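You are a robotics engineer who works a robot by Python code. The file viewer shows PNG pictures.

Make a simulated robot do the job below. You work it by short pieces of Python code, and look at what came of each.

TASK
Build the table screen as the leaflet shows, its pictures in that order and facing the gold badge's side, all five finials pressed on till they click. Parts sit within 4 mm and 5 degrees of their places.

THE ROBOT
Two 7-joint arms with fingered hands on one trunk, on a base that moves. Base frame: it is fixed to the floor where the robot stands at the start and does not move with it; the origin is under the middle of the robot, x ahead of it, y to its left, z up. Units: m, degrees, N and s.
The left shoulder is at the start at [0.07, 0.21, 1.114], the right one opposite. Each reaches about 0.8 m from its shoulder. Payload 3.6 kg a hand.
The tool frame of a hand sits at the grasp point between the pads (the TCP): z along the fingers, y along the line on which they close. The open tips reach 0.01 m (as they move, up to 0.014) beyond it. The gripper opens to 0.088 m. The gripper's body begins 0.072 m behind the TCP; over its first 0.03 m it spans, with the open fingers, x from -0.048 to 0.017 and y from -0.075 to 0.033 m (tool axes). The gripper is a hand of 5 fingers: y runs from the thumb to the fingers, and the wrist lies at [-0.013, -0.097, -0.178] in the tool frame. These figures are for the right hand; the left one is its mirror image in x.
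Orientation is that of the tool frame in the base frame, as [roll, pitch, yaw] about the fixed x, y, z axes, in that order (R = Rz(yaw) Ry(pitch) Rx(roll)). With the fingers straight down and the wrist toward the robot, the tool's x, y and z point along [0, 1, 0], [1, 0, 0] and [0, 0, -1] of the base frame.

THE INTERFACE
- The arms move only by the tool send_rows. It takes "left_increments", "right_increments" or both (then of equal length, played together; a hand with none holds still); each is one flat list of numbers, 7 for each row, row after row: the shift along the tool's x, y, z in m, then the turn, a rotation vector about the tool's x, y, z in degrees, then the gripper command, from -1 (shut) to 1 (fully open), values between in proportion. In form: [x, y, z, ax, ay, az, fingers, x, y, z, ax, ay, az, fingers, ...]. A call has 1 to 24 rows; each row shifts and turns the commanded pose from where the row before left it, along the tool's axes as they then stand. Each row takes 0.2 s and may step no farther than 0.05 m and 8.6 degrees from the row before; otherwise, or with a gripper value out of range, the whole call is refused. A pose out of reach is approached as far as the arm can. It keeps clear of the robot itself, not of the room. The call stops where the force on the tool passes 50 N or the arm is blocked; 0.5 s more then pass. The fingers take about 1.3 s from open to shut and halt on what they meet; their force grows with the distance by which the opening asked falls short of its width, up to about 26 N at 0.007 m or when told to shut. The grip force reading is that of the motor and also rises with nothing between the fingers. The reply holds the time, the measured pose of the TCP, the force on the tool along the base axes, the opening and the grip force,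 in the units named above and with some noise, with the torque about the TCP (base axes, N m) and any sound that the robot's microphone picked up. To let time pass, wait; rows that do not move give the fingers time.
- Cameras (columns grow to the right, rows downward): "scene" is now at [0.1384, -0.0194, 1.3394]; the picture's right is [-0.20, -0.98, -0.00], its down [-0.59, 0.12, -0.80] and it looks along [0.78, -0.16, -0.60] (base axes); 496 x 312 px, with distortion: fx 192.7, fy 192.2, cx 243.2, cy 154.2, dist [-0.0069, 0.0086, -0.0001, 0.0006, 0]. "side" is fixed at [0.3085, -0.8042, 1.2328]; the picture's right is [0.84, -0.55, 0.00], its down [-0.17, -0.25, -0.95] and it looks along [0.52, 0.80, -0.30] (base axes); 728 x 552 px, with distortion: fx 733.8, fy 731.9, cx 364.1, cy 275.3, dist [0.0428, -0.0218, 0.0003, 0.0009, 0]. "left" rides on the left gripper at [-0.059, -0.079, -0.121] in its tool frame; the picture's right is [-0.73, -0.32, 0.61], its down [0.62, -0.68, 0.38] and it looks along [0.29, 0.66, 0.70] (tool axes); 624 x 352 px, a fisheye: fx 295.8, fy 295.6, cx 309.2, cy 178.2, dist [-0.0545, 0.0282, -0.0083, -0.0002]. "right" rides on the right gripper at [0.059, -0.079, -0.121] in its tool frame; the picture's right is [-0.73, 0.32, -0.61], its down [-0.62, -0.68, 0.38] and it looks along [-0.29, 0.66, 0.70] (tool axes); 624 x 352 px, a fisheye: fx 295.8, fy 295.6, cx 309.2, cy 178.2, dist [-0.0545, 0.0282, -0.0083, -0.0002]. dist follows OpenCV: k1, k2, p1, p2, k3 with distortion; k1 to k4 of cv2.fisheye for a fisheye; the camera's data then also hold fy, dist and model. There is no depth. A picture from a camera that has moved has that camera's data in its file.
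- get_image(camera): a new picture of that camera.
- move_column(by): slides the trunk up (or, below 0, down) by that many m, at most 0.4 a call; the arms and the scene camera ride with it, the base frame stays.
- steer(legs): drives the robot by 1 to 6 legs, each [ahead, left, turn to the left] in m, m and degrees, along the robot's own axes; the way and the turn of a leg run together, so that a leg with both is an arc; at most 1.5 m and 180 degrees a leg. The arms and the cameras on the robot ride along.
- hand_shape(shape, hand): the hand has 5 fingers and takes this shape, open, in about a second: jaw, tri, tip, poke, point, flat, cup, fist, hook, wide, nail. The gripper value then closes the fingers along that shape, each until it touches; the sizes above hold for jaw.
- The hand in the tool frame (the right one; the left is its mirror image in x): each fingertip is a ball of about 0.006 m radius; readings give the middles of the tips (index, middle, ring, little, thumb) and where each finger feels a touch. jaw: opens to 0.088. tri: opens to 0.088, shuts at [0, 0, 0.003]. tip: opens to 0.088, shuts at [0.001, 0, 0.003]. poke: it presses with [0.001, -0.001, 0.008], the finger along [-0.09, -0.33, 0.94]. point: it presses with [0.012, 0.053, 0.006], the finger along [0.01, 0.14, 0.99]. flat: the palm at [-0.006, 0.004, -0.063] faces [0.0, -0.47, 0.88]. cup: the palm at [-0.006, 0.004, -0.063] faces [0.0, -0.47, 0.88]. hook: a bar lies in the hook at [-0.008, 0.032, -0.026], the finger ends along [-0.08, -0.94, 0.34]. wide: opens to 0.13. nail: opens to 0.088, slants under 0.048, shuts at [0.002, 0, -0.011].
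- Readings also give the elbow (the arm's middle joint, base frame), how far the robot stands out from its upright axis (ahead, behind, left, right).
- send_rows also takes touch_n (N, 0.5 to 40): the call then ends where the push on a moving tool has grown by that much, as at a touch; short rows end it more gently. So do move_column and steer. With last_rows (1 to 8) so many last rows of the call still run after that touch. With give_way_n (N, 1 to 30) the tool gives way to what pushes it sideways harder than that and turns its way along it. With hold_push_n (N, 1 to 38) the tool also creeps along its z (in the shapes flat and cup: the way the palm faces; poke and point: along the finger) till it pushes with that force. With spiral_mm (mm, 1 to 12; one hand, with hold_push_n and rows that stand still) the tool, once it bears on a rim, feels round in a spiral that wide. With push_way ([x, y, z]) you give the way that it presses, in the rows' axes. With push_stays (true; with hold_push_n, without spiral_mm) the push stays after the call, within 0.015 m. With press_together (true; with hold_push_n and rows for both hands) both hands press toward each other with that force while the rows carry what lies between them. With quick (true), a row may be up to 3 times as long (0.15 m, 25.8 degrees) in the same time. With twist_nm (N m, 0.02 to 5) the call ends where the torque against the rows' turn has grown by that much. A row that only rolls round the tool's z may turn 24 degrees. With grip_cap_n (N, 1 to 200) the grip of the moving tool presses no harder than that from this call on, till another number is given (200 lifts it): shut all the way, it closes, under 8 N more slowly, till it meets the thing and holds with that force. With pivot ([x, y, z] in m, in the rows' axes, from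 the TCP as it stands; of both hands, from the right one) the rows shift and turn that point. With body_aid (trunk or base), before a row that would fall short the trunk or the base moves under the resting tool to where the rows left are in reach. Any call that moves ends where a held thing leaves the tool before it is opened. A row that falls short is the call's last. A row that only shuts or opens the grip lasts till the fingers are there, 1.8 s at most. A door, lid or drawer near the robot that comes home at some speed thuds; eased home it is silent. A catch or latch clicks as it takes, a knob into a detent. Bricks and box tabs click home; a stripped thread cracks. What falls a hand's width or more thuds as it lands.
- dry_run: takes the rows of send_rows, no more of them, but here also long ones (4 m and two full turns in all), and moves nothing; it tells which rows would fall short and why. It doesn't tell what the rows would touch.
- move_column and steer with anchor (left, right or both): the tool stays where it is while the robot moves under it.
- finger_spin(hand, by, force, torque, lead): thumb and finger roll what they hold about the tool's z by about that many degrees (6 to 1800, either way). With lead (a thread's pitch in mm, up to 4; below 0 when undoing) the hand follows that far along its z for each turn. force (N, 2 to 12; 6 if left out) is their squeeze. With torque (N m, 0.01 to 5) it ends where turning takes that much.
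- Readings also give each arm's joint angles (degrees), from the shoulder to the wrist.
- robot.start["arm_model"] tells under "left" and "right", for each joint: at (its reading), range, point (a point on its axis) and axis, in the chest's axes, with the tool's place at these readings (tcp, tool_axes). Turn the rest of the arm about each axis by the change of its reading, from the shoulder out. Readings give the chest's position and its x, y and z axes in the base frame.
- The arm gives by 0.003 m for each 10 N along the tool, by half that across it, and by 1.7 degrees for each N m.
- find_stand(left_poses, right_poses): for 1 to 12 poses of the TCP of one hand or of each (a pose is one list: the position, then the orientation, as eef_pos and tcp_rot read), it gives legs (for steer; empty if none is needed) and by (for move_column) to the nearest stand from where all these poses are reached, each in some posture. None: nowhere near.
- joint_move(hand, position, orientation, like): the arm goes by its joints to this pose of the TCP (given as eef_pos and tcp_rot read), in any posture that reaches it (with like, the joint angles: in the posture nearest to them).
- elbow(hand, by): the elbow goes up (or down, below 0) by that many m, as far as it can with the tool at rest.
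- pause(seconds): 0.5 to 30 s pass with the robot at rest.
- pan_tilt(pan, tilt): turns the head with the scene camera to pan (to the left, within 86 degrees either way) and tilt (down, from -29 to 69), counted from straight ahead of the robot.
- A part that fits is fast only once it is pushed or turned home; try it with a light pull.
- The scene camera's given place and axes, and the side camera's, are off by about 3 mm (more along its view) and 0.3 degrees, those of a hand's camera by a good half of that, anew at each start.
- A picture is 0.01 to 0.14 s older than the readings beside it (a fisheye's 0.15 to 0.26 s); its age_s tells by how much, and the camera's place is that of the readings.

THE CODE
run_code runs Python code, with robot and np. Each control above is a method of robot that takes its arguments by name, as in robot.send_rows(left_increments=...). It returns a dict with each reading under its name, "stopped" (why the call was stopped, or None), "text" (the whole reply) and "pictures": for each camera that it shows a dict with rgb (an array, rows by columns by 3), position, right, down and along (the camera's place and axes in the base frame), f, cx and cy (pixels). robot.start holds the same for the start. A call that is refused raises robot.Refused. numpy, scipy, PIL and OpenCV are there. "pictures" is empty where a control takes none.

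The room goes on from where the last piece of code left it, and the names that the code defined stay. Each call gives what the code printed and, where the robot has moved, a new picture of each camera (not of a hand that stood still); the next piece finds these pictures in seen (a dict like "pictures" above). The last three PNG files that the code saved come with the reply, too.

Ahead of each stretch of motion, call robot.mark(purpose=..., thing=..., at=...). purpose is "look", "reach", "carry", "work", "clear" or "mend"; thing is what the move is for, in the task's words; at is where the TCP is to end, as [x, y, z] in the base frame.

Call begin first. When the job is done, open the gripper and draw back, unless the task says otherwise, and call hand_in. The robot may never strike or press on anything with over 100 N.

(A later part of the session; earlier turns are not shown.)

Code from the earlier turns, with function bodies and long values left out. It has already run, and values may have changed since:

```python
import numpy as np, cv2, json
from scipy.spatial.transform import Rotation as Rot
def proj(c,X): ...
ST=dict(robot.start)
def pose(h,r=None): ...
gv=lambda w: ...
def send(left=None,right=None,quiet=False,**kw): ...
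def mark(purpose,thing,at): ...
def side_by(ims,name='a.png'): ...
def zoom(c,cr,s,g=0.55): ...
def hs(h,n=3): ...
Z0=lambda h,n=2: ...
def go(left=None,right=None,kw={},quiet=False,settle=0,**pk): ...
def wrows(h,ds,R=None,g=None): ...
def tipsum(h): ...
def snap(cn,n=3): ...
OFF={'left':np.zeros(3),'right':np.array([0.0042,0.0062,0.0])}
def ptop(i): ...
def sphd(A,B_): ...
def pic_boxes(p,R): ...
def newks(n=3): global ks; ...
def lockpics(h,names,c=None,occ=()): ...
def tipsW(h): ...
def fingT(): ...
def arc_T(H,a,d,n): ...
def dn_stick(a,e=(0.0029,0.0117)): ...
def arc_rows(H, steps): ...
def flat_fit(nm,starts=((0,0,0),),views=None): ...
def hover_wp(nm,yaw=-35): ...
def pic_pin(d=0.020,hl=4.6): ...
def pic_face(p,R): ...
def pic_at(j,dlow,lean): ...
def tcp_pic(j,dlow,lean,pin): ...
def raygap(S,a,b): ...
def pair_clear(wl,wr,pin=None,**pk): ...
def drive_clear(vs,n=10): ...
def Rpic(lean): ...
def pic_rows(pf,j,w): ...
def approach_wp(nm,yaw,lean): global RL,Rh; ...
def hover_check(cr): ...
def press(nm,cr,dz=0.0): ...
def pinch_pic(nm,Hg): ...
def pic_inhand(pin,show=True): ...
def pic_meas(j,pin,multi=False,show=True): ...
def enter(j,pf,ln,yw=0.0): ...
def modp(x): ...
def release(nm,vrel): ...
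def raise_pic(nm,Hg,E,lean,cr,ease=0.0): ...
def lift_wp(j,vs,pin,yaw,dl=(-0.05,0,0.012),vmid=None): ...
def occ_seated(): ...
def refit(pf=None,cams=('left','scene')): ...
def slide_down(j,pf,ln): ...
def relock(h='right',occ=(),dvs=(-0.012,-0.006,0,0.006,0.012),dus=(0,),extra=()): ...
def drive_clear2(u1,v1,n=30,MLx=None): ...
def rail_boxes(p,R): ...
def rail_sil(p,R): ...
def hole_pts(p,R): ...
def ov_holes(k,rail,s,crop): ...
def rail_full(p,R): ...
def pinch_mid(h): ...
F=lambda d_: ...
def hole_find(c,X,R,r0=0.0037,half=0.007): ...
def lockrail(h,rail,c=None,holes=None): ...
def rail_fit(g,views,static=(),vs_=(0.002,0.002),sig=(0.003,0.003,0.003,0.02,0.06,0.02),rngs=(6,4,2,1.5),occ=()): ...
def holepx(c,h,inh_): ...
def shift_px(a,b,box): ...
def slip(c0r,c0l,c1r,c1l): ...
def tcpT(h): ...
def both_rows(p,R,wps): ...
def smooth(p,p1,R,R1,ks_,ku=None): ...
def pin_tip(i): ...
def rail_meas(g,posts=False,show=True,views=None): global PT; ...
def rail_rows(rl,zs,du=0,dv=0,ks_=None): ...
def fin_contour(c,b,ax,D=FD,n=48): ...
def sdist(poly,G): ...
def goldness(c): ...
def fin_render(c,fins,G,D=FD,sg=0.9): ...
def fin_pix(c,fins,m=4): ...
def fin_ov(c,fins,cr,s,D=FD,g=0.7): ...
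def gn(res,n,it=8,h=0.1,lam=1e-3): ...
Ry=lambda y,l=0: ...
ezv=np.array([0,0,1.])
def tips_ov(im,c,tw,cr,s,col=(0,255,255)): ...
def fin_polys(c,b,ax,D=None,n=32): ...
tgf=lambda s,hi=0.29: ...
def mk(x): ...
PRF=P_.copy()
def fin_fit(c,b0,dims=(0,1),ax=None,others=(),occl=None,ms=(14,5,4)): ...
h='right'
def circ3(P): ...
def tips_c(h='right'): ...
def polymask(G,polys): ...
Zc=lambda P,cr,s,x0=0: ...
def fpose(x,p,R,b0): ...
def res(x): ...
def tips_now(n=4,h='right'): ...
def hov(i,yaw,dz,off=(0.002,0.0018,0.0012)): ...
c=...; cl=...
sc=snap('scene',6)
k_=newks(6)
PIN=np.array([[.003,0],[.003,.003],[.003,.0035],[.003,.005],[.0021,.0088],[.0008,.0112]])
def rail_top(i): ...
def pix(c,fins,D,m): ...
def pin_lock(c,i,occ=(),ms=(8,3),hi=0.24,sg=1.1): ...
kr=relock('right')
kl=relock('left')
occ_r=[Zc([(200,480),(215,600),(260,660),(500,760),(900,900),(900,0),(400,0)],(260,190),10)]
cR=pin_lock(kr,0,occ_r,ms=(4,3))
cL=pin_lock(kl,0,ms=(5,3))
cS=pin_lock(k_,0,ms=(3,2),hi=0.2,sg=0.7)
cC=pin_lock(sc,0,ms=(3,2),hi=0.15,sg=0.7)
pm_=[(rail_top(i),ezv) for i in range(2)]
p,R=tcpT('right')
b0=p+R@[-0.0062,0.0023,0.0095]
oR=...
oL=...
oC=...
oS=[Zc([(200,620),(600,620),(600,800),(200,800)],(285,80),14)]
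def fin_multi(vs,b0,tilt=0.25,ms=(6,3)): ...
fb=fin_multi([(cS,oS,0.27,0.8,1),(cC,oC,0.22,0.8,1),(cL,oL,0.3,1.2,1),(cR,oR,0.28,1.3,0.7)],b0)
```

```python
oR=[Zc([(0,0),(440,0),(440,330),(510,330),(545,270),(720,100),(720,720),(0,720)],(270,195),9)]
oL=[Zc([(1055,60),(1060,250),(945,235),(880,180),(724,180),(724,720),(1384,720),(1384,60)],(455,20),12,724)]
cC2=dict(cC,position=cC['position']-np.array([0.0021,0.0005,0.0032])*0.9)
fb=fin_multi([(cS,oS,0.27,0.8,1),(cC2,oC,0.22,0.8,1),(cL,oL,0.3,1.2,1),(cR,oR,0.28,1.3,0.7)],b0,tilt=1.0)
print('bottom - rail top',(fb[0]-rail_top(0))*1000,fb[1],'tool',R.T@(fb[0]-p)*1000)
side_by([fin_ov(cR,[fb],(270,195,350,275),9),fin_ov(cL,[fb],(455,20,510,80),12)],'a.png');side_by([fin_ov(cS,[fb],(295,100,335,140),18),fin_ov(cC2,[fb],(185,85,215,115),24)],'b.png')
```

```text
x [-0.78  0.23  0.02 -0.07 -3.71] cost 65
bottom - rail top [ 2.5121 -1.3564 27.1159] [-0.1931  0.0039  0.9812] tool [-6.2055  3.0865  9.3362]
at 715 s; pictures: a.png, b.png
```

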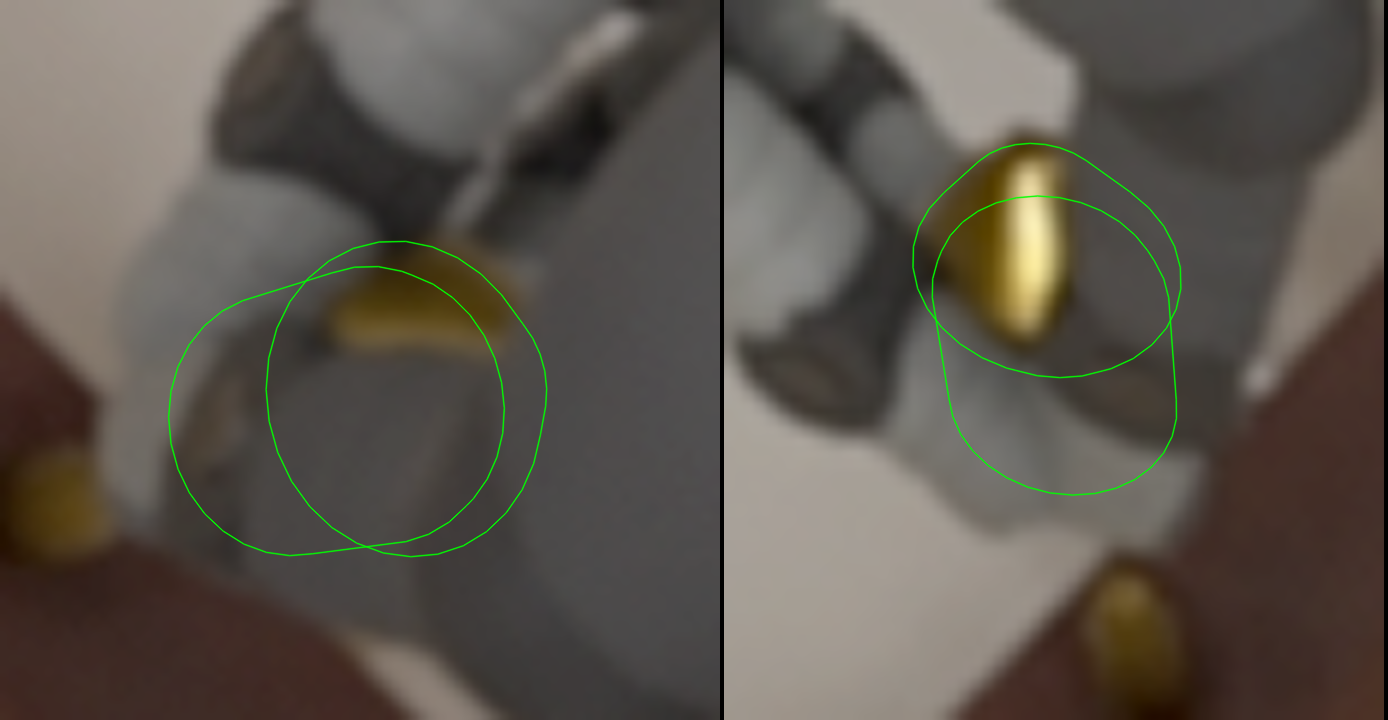

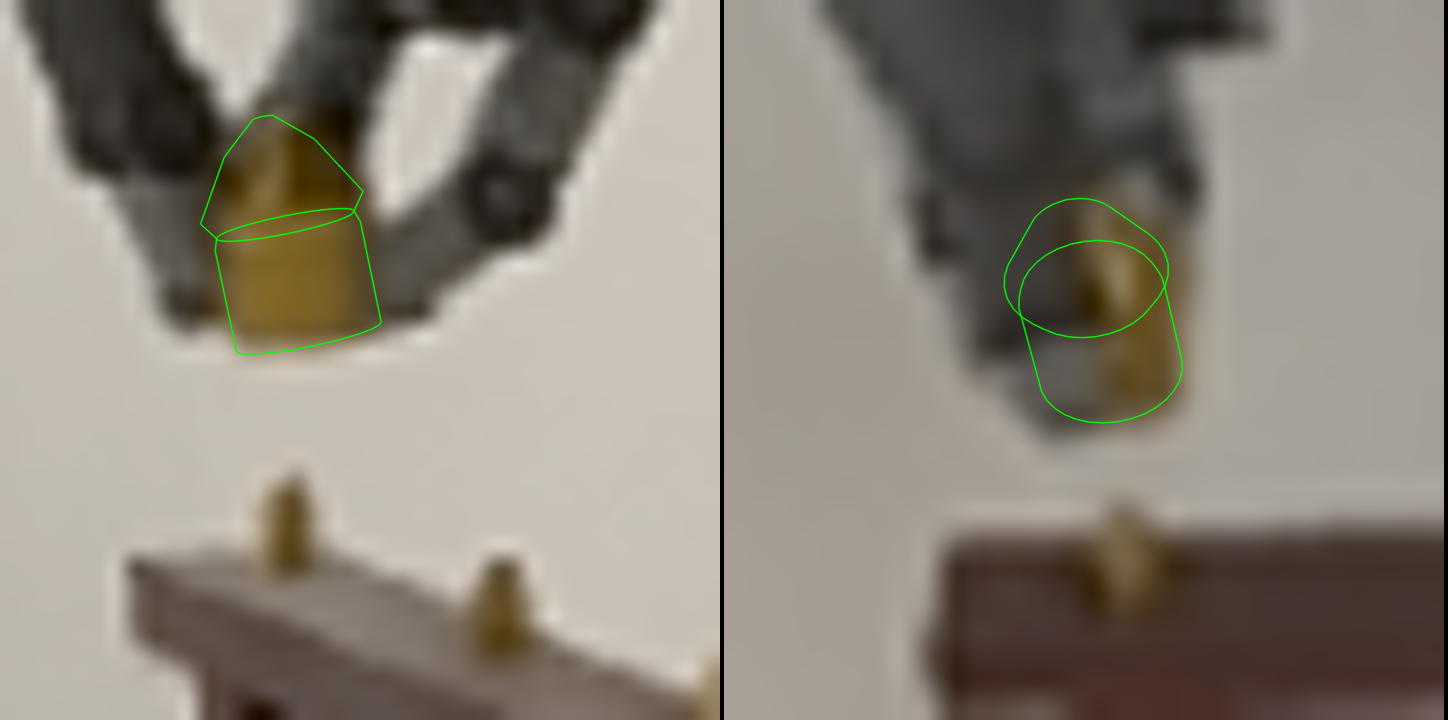

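```python
def fin_multi(vs,b0,tilt=None,ms=(6,3),ax0=(0,0)):
    b=np.array(b0);n=3 if tilt is None else 5
    def P_(x):
        t=np.array(ax0,float)+(0 if n==3 else x[3:5]*3);ax=Rot.from_rotvec([t[0],t[1],0],degrees=True).apply(ezv);return b+x[:3]/1000+0.008*(ezv-ax),ax
    xx=np.zeros(n)
    for m in ms:
        S=[]
        for cc,oc,hi,sg,w in vs:
            G,s,d=pix(cc,[P_(xx)],PRF,m);kk=~polymask(G,oc);S.append((cc,G[kk],np.clip((s[kk]-.04)/(hi-.04),0,1),sg,w))
        x=gn(lambda x:np.concatenate([w*(fin_render(cc,[P_(x+xx)],G,sg=sg)-tg) for cc,G,tg,sg,w in S]+[np.tile((x+xx)[3:]*(tilt or 0)/10,100),(x+xx)[:3]*0.05]),n,it=10);xx=xx+x
    print('x',xx.round(2),'cost %.0f'%gn.cost);return P_(xx)
V=[(cS,oS,0.27,0.8,1),(cC2,oC,0.22,0.8,1),(cL,oL,0.3,1.2,1),(cR,oR,0.28,1.3,0.7)]
for sel in ([0,1],[0,2],[0,3],[0,1,2,3]):
    fb=fin_multi([V[i] for i in sel],b0);print(sel,'bottom - rail top',(fb[0]-rail_top(0))*1000,'tool',R.T@(fb[0]-p)*1000)
side_by([fin_ov(cR,[fb],(270,195,350,275),9),fin_ov(cL,[fb],(455,20,510,80),12)],'a.png');side_by([fin_ov(cS,[fb],(295,100,335,140),18),fin_ov(cC2,[fb],(185,85,215,115),24)],'b.png')
```

```text
x [-1.26 -0.8   0.7 ] cost 23
[0, 1] bottom - rail top [ 0.4932 -2.3551 27.6497] tool [-6.6468  0.8807  8.7901]
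x [-1.93 -0.1  -0.69] cost 52
[0, 2] bottom - rail top [-0.1742 -1.6517 26.2605] tool [-5.797   0.4108 10.1783]
x [-1.26 -0.64  0.69] cost 28
[0, 3] bottom - rail top [ 0.492  -2.1959 27.6332] tool [-6.4927  0.9207  8.8071]
x [-1.48  0.53 -0.61] cost 72
[0, 1, 2, 3] bottom - rail top [ 0.2754 -1.02   26.3347] tool [-5.3031  1.009  10.1081]
at 715 s; pictures: a.png, b.png
```

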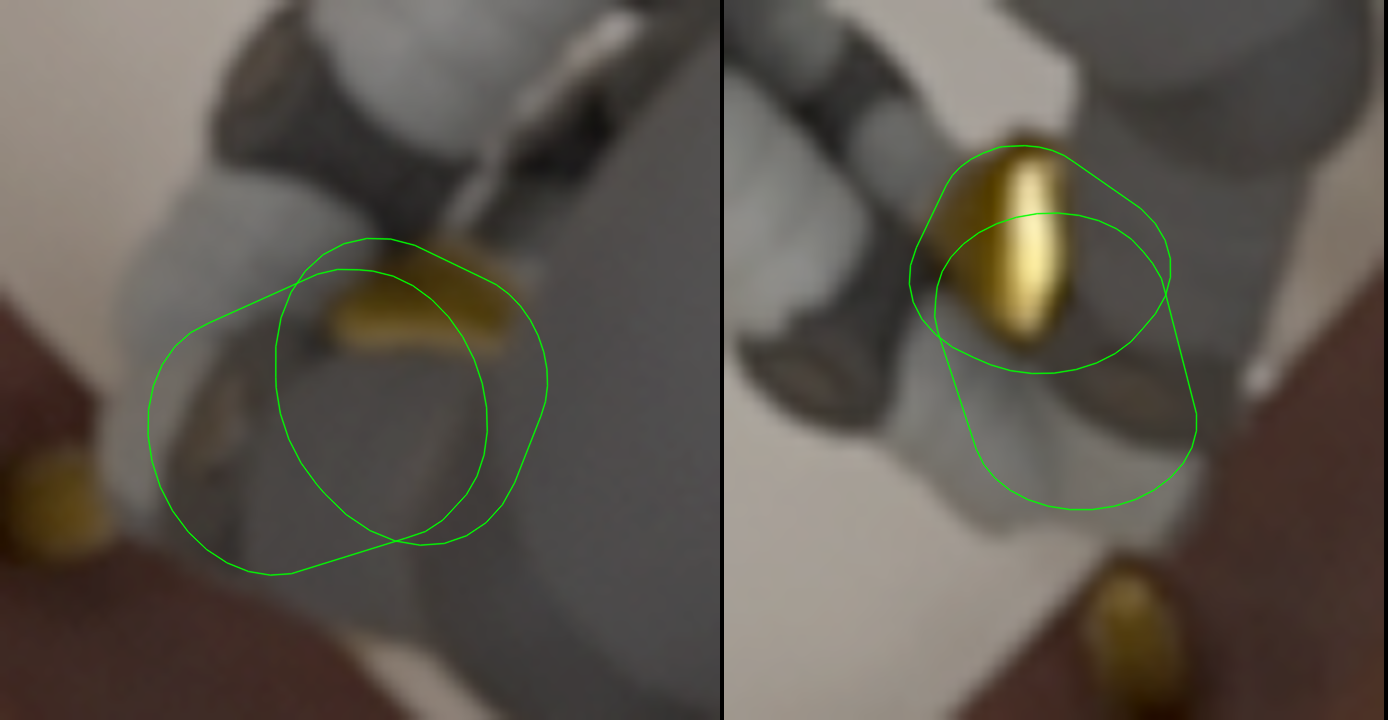

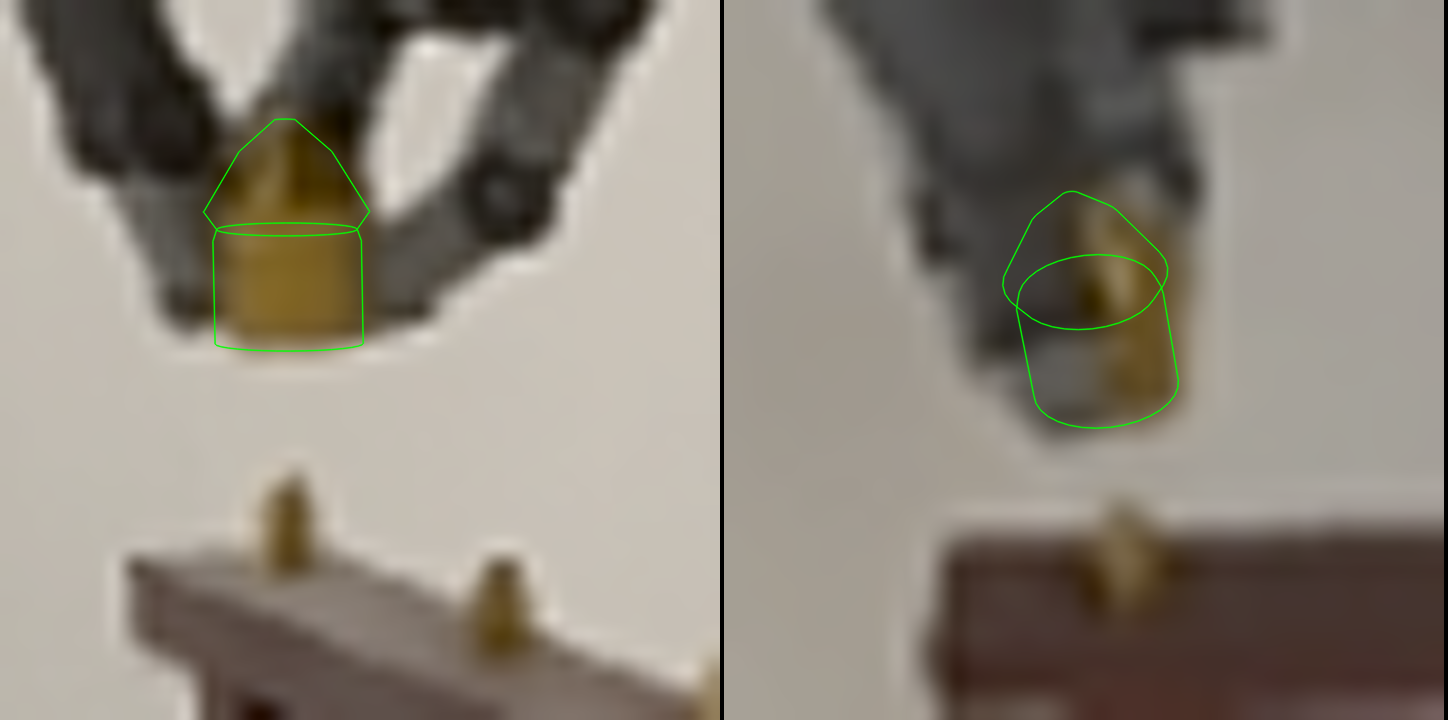

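```python
for a in (-4,0,4,8,12):
    fb=fin_multi(V,b0+[-0.0014,0,0],ax0=(a,-1));print(a,(fb[0]-rail_top(0))*1000,fb[1])
fb=fin_multi(V,b0+[-0.0014,0,0],ax0=(6,-1))
side_by([fin_ov(cR,[fb],(270,195,350,275),9),fin_ov(cL,[fb],(455,20,510,80),12)],'a.png');side_by([fin_ov(cS,[fb],(295,100,335,140),18),fin_ov(cC2,[fb],(185,85,215,115),24)],'b.png')
```

```text
x [ 0.05  0.23 -0.65] cost 69
-4 [ 0.5456 -1.8866 26.3154] [-0.0174  0.0698  0.9974]
x [ 0.01  0.51 -0.55] cost 71
0 [ 0.5007 -1.0457 26.3948] [-0.0175  0.      0.9998]
x [-0.    0.89 -0.53] cost 74
4 [ 0.4908 -0.1037 26.4338] [-0.0174 -0.0698  0.9974]
x [ 0.02  1.42 -0.56] cost 77
8 [ 0.5066  0.978  26.468 ] [-0.0174 -0.1392  0.9901]
x [ 0.07  2.03 -0.6 ] cost 80
12 [ 0.5605  2.1425 26.5282] [-0.0173 -0.2079  0.978 ]
x [ 0.01  1.13 -0.55] cost 76
at 715 s; pictures: a.png, b.png
```

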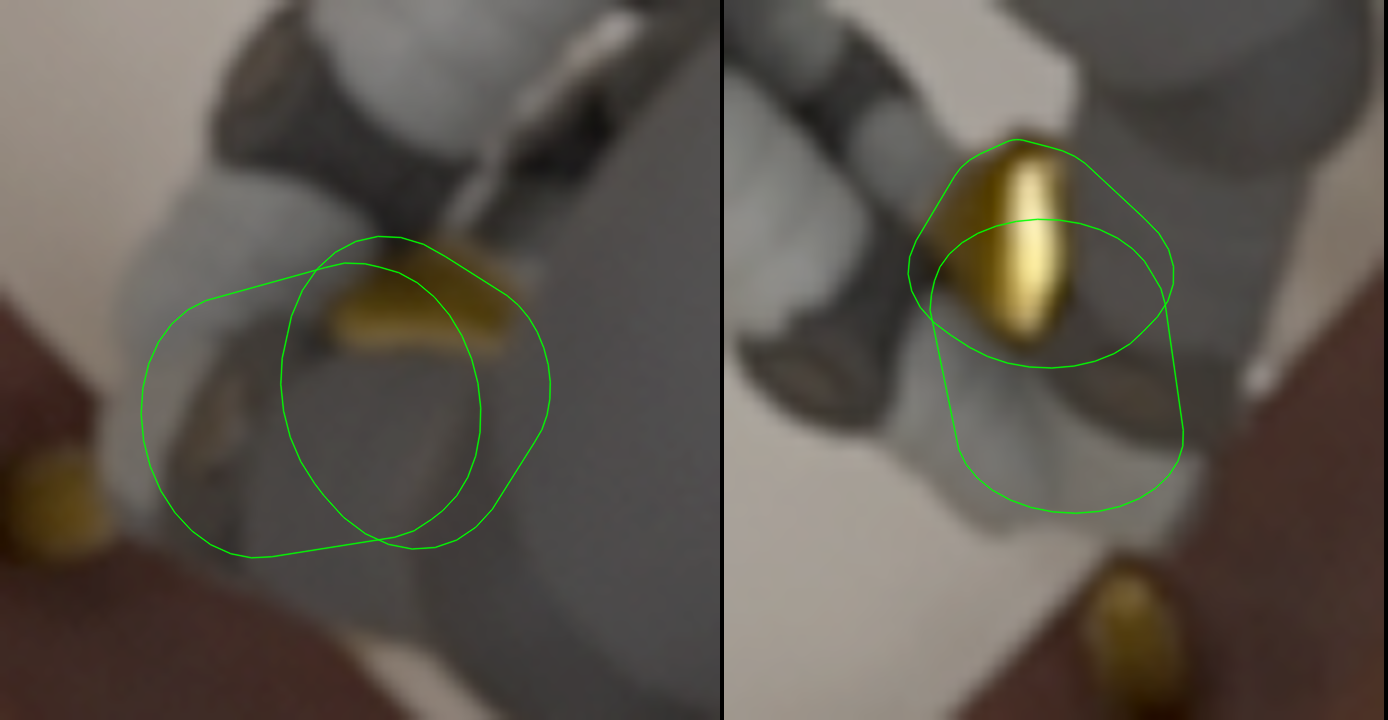

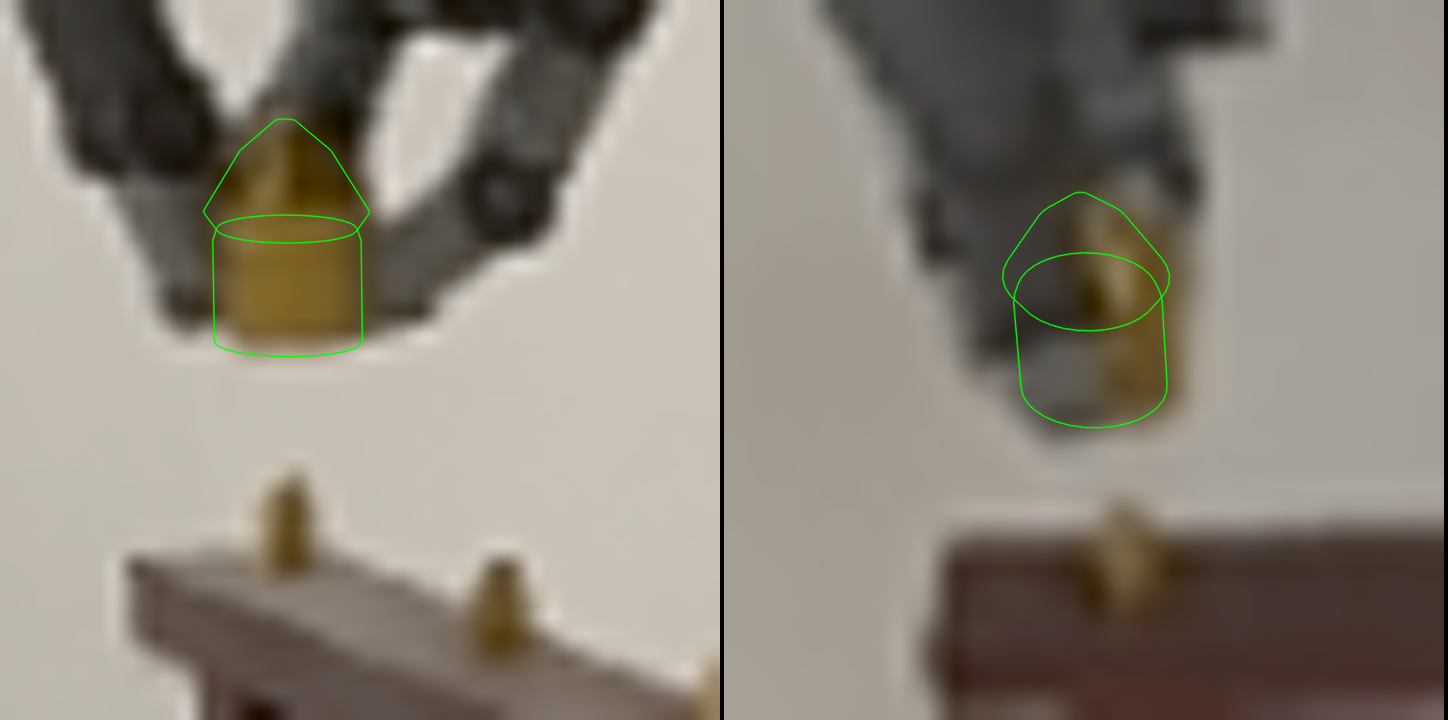

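```python
z0=pose(h)[0][2];z_seat=z0-0.0268;print('seat z',z_seat)
mark('carry','first finial',np.r_[pose(h)[0][:2],z_seat])
r=send(right=wrows(h,[[-0.0003,0.0009,-0.005],[-0.0001,0.0004,-0.005],[0,0,-0.003]]+[[0,0,-0.0015]]*9)+Z0(h,2),touch_n=2.5)
print('above seat mm %.1f'%((pose(h)[0][2]-z_seat)*1000));tipsum(h);print(ST['right_touch'])
def look4():
    global c,cl,k_,sc
    c=hs('right',3);cl=hs('left',3);k_=newks(4);sc=snap('scene',4);X=tcpT('right')[0]
    def cz(cc,w,s):
        q=np.clip(proj(cc,X),[w,w],np.array(cc['rgb'].shape[1::-1])-w).astype(int);return zoom(cc,(q[0]-w,q[1]-w,q[0]+w,q[1]+w),s,0.6)
    side_by([cz(k_,24,14),cz(sc,17,20)],'a.png');side_by([cz(c,55,6),cz(cl,37,9)],'b.png')
look4()
```

```text
seat z 1.066
t=718.4 stop=stopped in row 13 (right hand): the force on the tool changed by as much as was asked; the commanded pose now lies on the row's line, as far along as the tool got
 r p=[0.8441 0.8395 1.0668] y=[0.965 0.261 0.003] z=[ 0.004 -0.001 -1.   ] F=[0.2 0.2 1.3] w=0.0022 gf=18 xx--x el=[0.61 0.54 1.25] q=104 -2 -97 66 74 -66 59
 {'stopped in row 13 (right hand)': "the force on the tool changed by as much as was asked; the commanded pose now lies on the row's line, as far along as the tool got"}
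above seat mm 0.8
718.4 idx [ 4.3 -6.5 -1.7] mid [-4.5 14.2  3.7] th [-3.6 -7.1  1.7] w 2.2 gf 17.9
[[0.0018, -0.002, 0.0021], [-0.0052, 0.0115, 0.0037], None, None, [-0.0029, -0.0056, 0.0026]]
at 718 s; pictures: scene, right, side, a.png, b.png
```

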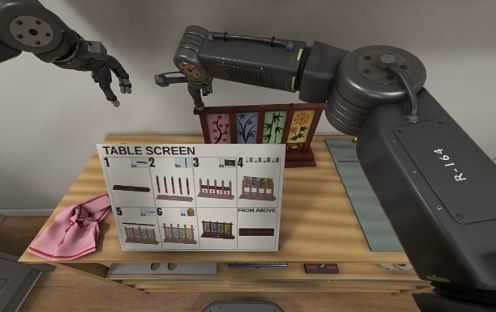

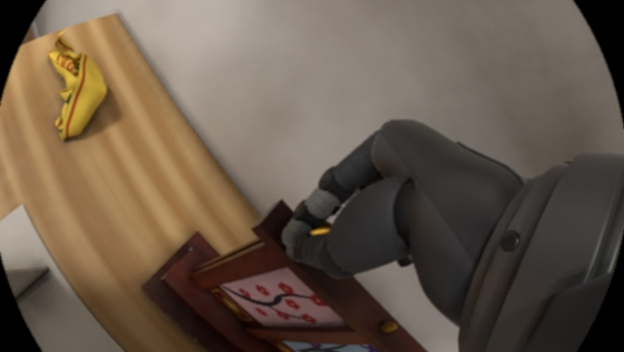

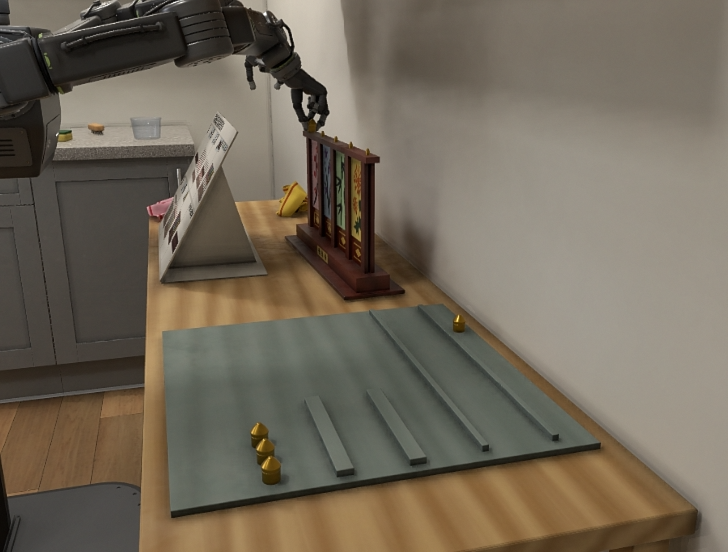

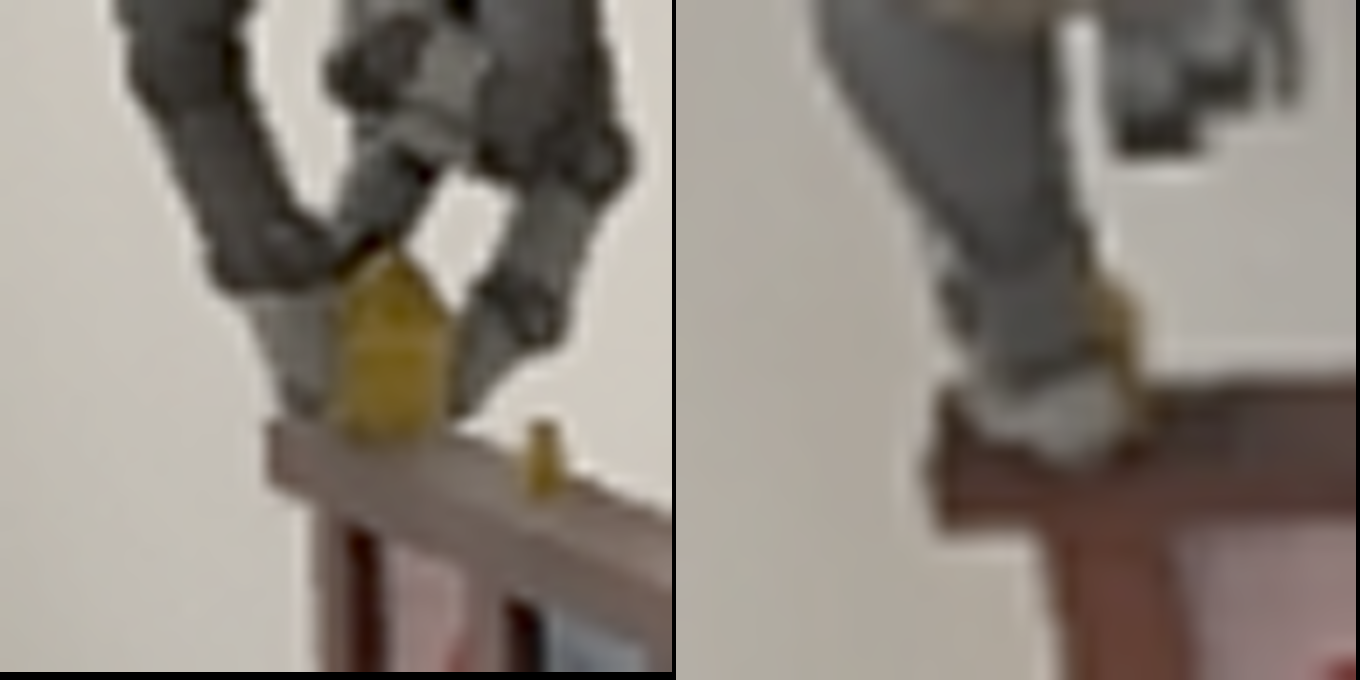

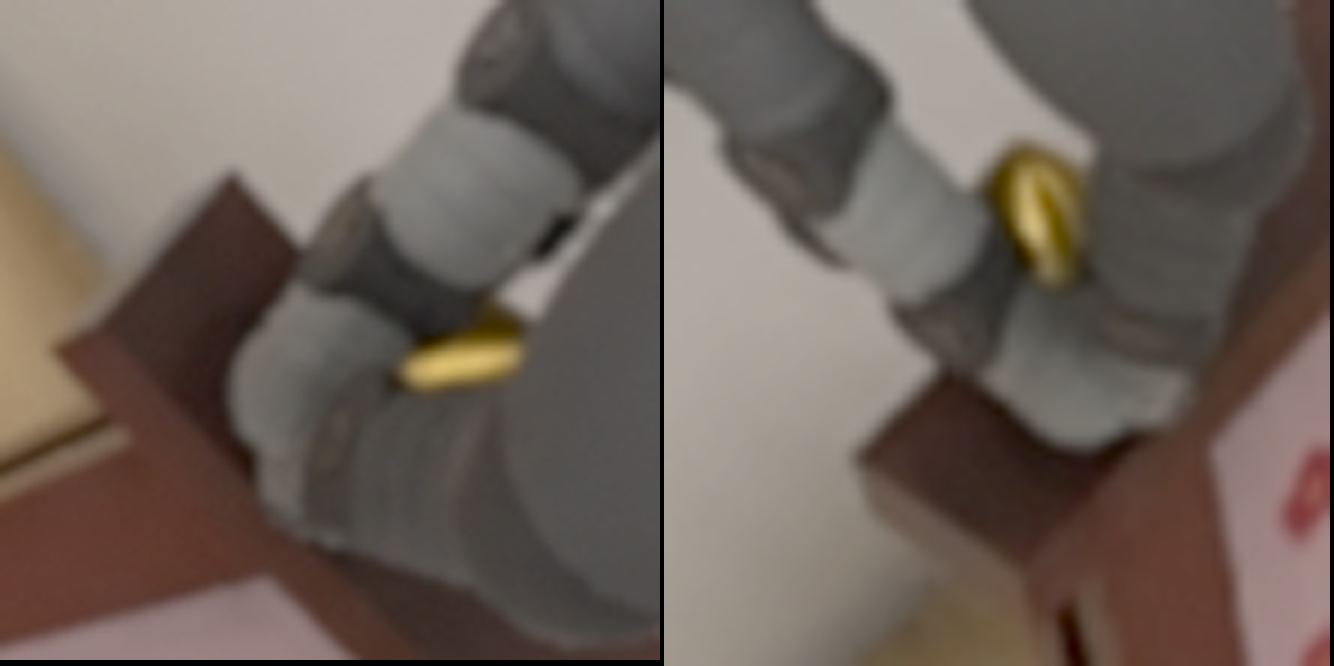

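```python
def side_h(k,i,show=False):
    kk=dict(k,position=k['position']+np.array([0.0001,0.0001,0.0]));b=rail_top(i)
    G,s,d=pix(kk,[(b+[0,0,0.002],ezv)],PRF,3);tg=np.clip((s-.04)/.23,0,1)
    x=gn(lambda x:fin_render(kk,[(b+np.array([x[0],0,x[1]])/1000,ezv)],G,sg=0.8)-tg,2,it=10);return x.round(2)
k_pre0=newks(8);print(side_h(k_pre0,0))
mark('work','first finial',np.r_[pose(h)[0][:2],z_seat-0.002])
r=send(right=wrows(h,[[0,0,-0.001]]*7)+Z0(h,2),touch_n=13)
print(r['text'][:400]);print([ (k,v) for k,v in r.items() if 'sound' in k.lower()])
print('above seat mm %.1f'%((pose(h)[0][2]-z_seat)*1000));tipsum(h);print(ST['right_touch']);look4();print(side_h(newks(8),0))
```

```text
[ 2.1  -0.59]
t=720.6 stop=None
 r p=[0.844  0.8402 1.0662] y=[0.965 0.262 0.009] z=[ 0.008  0.004 -1.   ] F=[-0.3  0.9 10.3] w=0.0029 gf=18 -x--x el=[0.61 0.54 1.25] q=103 -1 -97 67 74 -66 59
 {'right_mean force': [0.11, 0.98, 10.24], 'heard': 'snap'}
clock: 720.6
left_eef_pos: [1.0436, 0.7232, 1.1415]
left_tcp_rot: [180.0, -0.2, 72.6]
left_wrist_force: [-0.1, -0.2, 0.1]
left_mean force: [0.45, 0.11, 0.06]
left_torque: [-0.02, 0.0, 0.01]
left_gripper_width: 0.0388
left_finger_force: 0.1
left_shape: tri
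left_fingertips: [[-0.0068, 0.0255, 0.0033], [0.0069, 0.0264, 0.0033], [0.0214, -0.0062, -0.0462], [0.0308, -0.007, -0.0516], [0.0008, -0.0264, 
[]
above seat mm 0.2
720.6 idx [ 4.4 -4.5 -0.8] mid [-3.9 10.9  2.5] th [-0.4 -7.2  2.3] w 2.9 gf 18.1
[None, [-0.0047, 0.0079, 0.0033], None, None, [0.0007, -0.0065, 0.0042]]
[-1.66 -1.98]
at 721 s; pictures: scene, side, a.png, b.png
```

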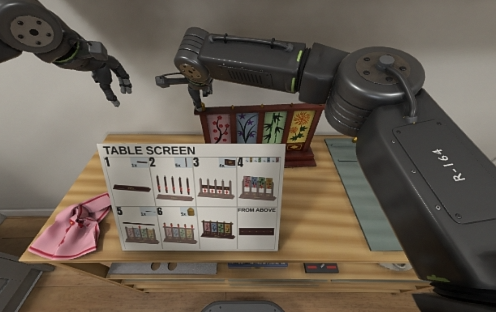

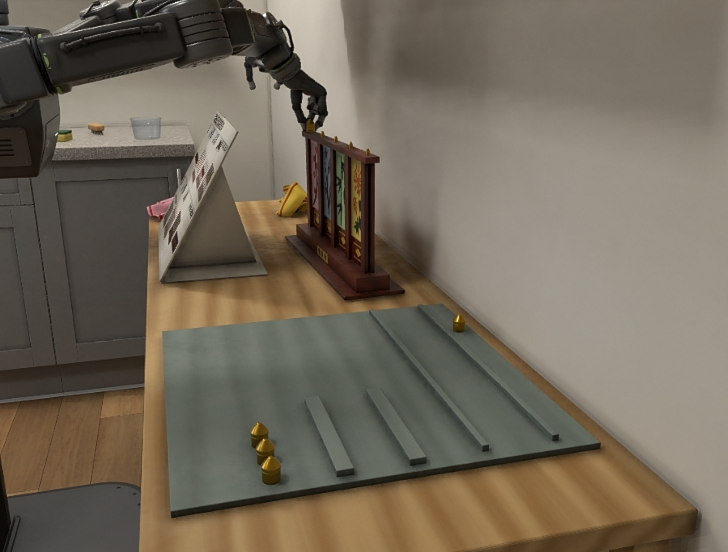

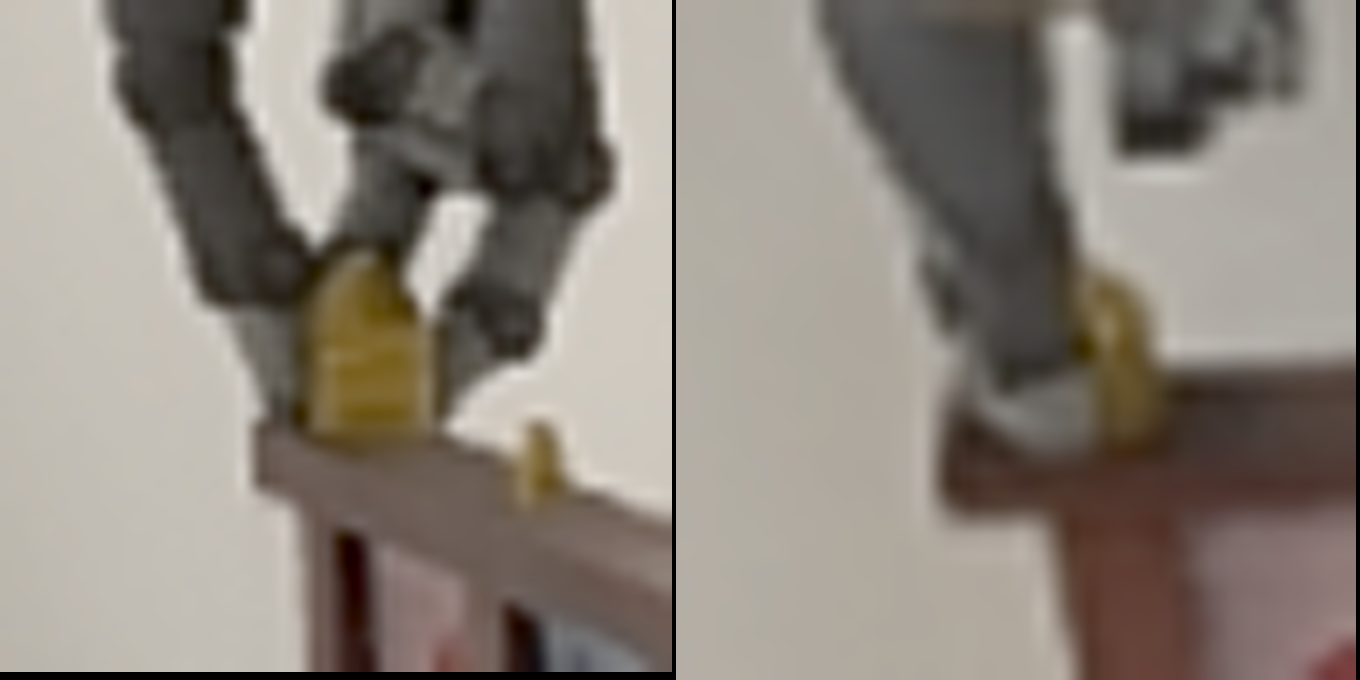

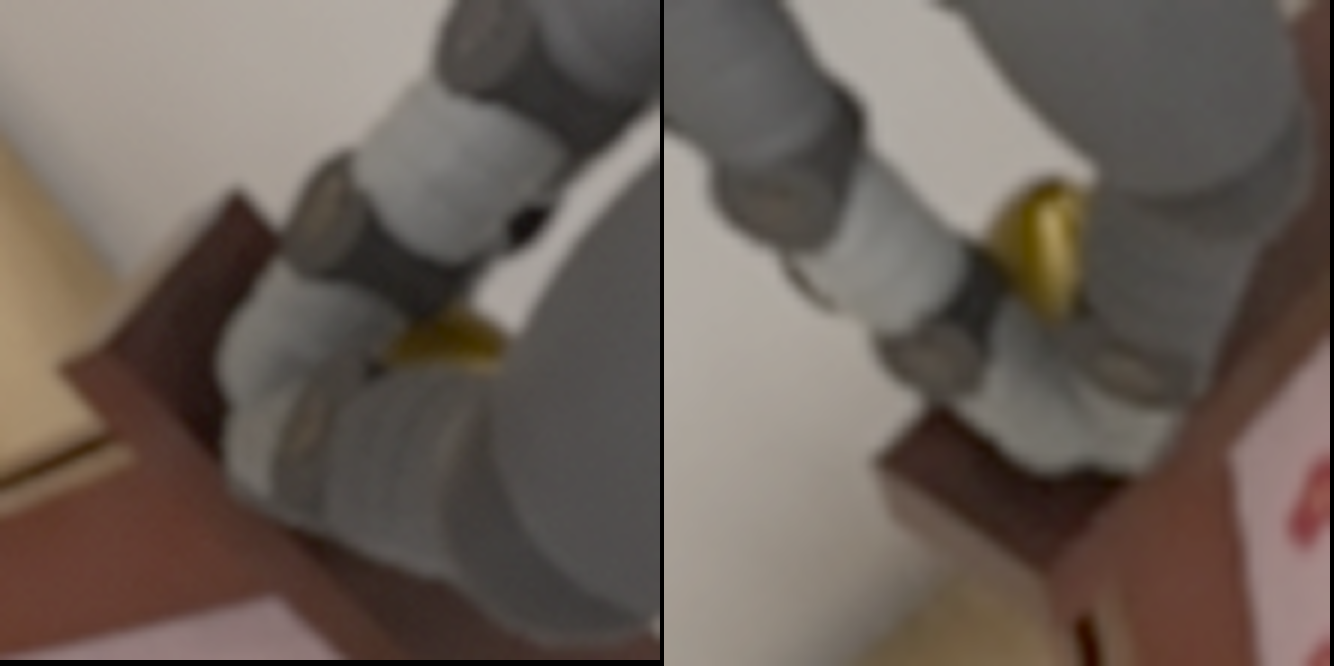

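```python
cl0=hs('left',4);k0=newks(6).copy()
r=send(right=wrows(h,[[0,0,0.002]]*3+[[0,0,0.001]]*3)+Z0(h,3))
print('above seat mm %.1f'%((pose(h)[0][2]-z_seat)*1000));tipsum(h);print(ST['right_touch'])
cl1=hs('left',4);k1=newks(6).copy();print(side_h(k1,0))
side_by([zoom(cl0,(460,30,560,120),8,0.6),zoom(cl1,(460,30,560,120),8,0.6)],'a.png');side_by([zoom(k0,(290,105,345,155),14,0.6),zoom(k1,(290,105,345,155),14,0.6)],'b.png')
```

```text
t=722.5 stop=None
 r p=[0.8436 0.8404 1.0695] y=[0.965 0.264 0.007] z=[ 0.006  0.004 -1.   ] F=[2.5 5.5 1.9] w=0.0005 gf=19  el=[0.61 0.54 1.25] q=104 -1 -97 67 74 -66 59
 {'right_mean force': [3.61, 5.27, -0.35], 'heard': 'pop'}
above seat mm 3.5
722.5 idx [ 2.5 -0.2  1.8] mid [-11.1   4.    2.3] th [-1.9  3.2 -1.2] w 0.5 gf 18.6
[None, [-0.0047, 0.0079, 0.0033], None, None, [0.0007, -0.0065, 0.0042]]
[-4.53 -0.31]
at 723 s; pictures: scene, right, side, a.png, b.png
```

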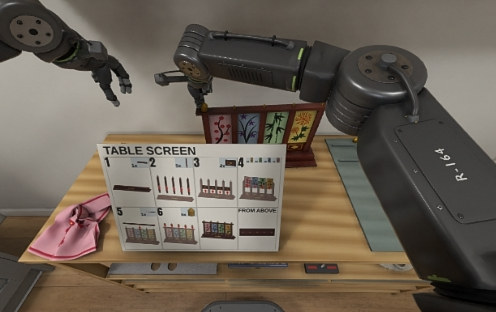

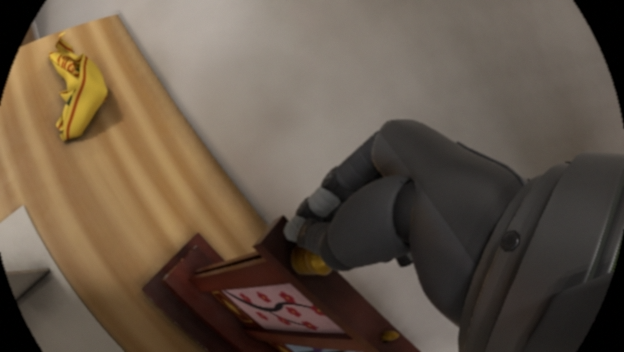

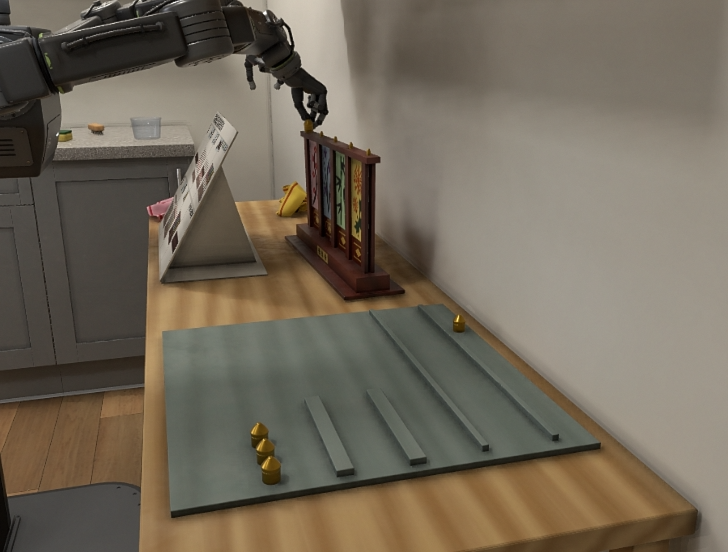

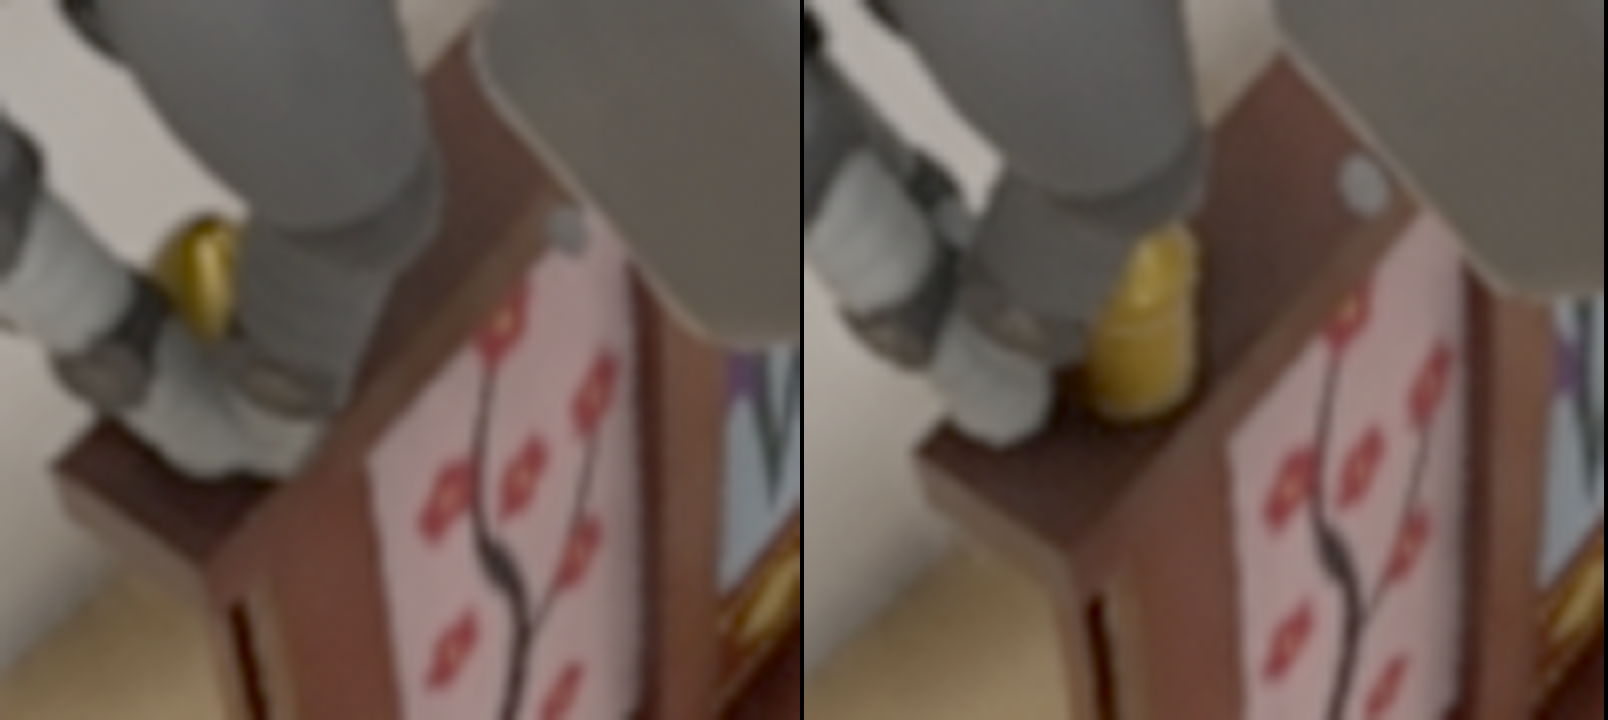

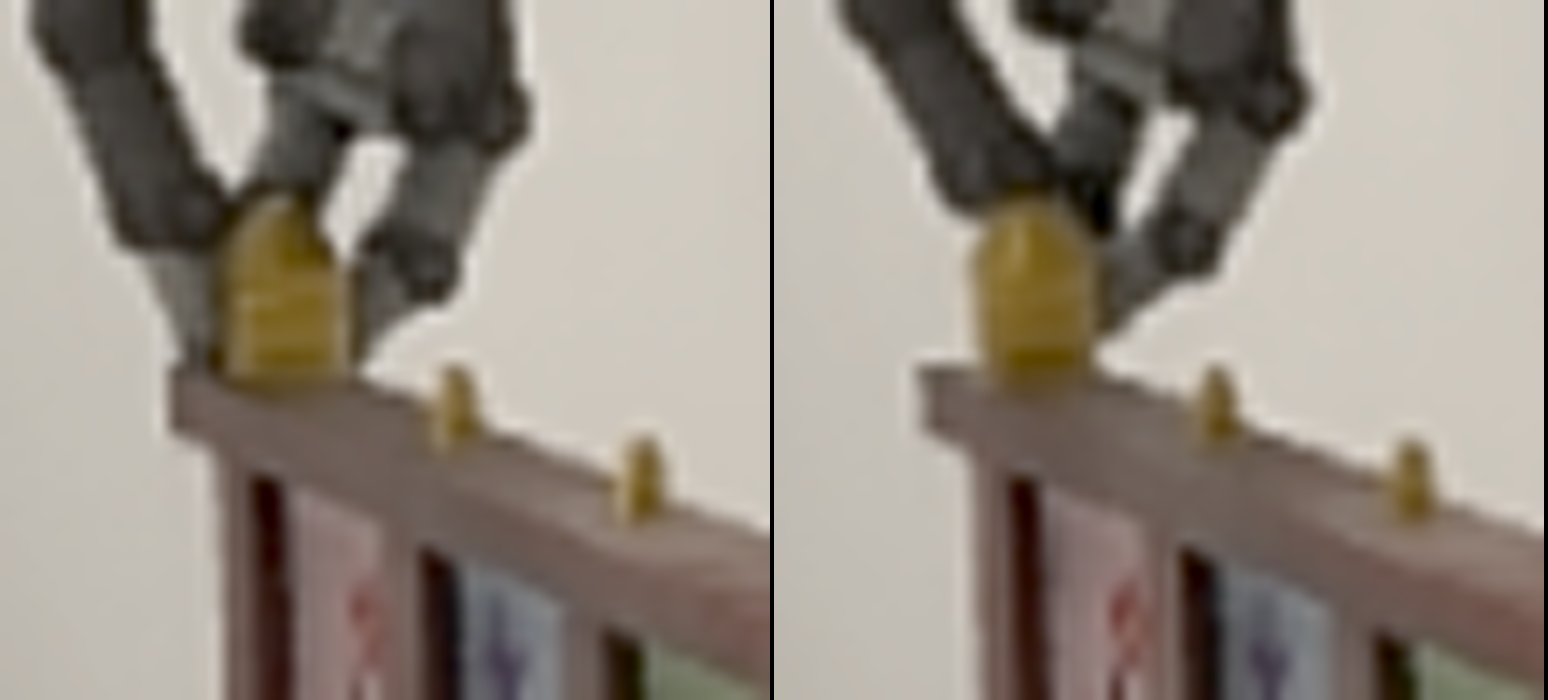

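```python
p,R=pose(h);YP=15
FTc=np.array([-0.0005,0.0005,0.0105])
Ph=rail_top(0)+[0,0,0.036]-Ry(YP)@FTc-OFF['right'];print(p,Ph)
mark('mend','first finial',Ph)
r=go(right=[(p+[0.003,0.011,0.002],R,-1,0.2),(p+[0.004,0.014,0.018],Ry(YP),-1,0.3),(np.r_[p[:2]+[0.004,0.012],Ph[2]],Ry(YP),-1,0.3),(Ph,Ry(YP),gv(.032),0.3)],settle=3,kw=dict(grip_cap_n=8))
tipsum(h);look4()
```

```text
[0.8436 0.8404 1.0695] [0.8467 0.8333 1.1029]
t=723.7 stop=stopped in row 4 (right hand): the held thing left the tool; the commanded pose is now the measured one
 r p=[0.8464 0.8476 1.0741] y=[0.966 0.259 0.009] z=[ 0.008  0.006 -1.   ] F=[-0.6  1.2  0.3] w=0.0000 gf=9  el=[0.61 0.56 1.24] q=103 -3 -96 63 74 -67 57
 {'stopped in row 4 (right hand)': 'the held thing left the tool; the commanded pose is now the measured one'}
723.7 idx [ 5.8 -1.5  0.8] mid [-8.   3.5  1.9] th [-0.2  1.3  0.3] w 0.0 gf 9.1
at 724 s; pictures: scene, right, side, a.png, b.png
```

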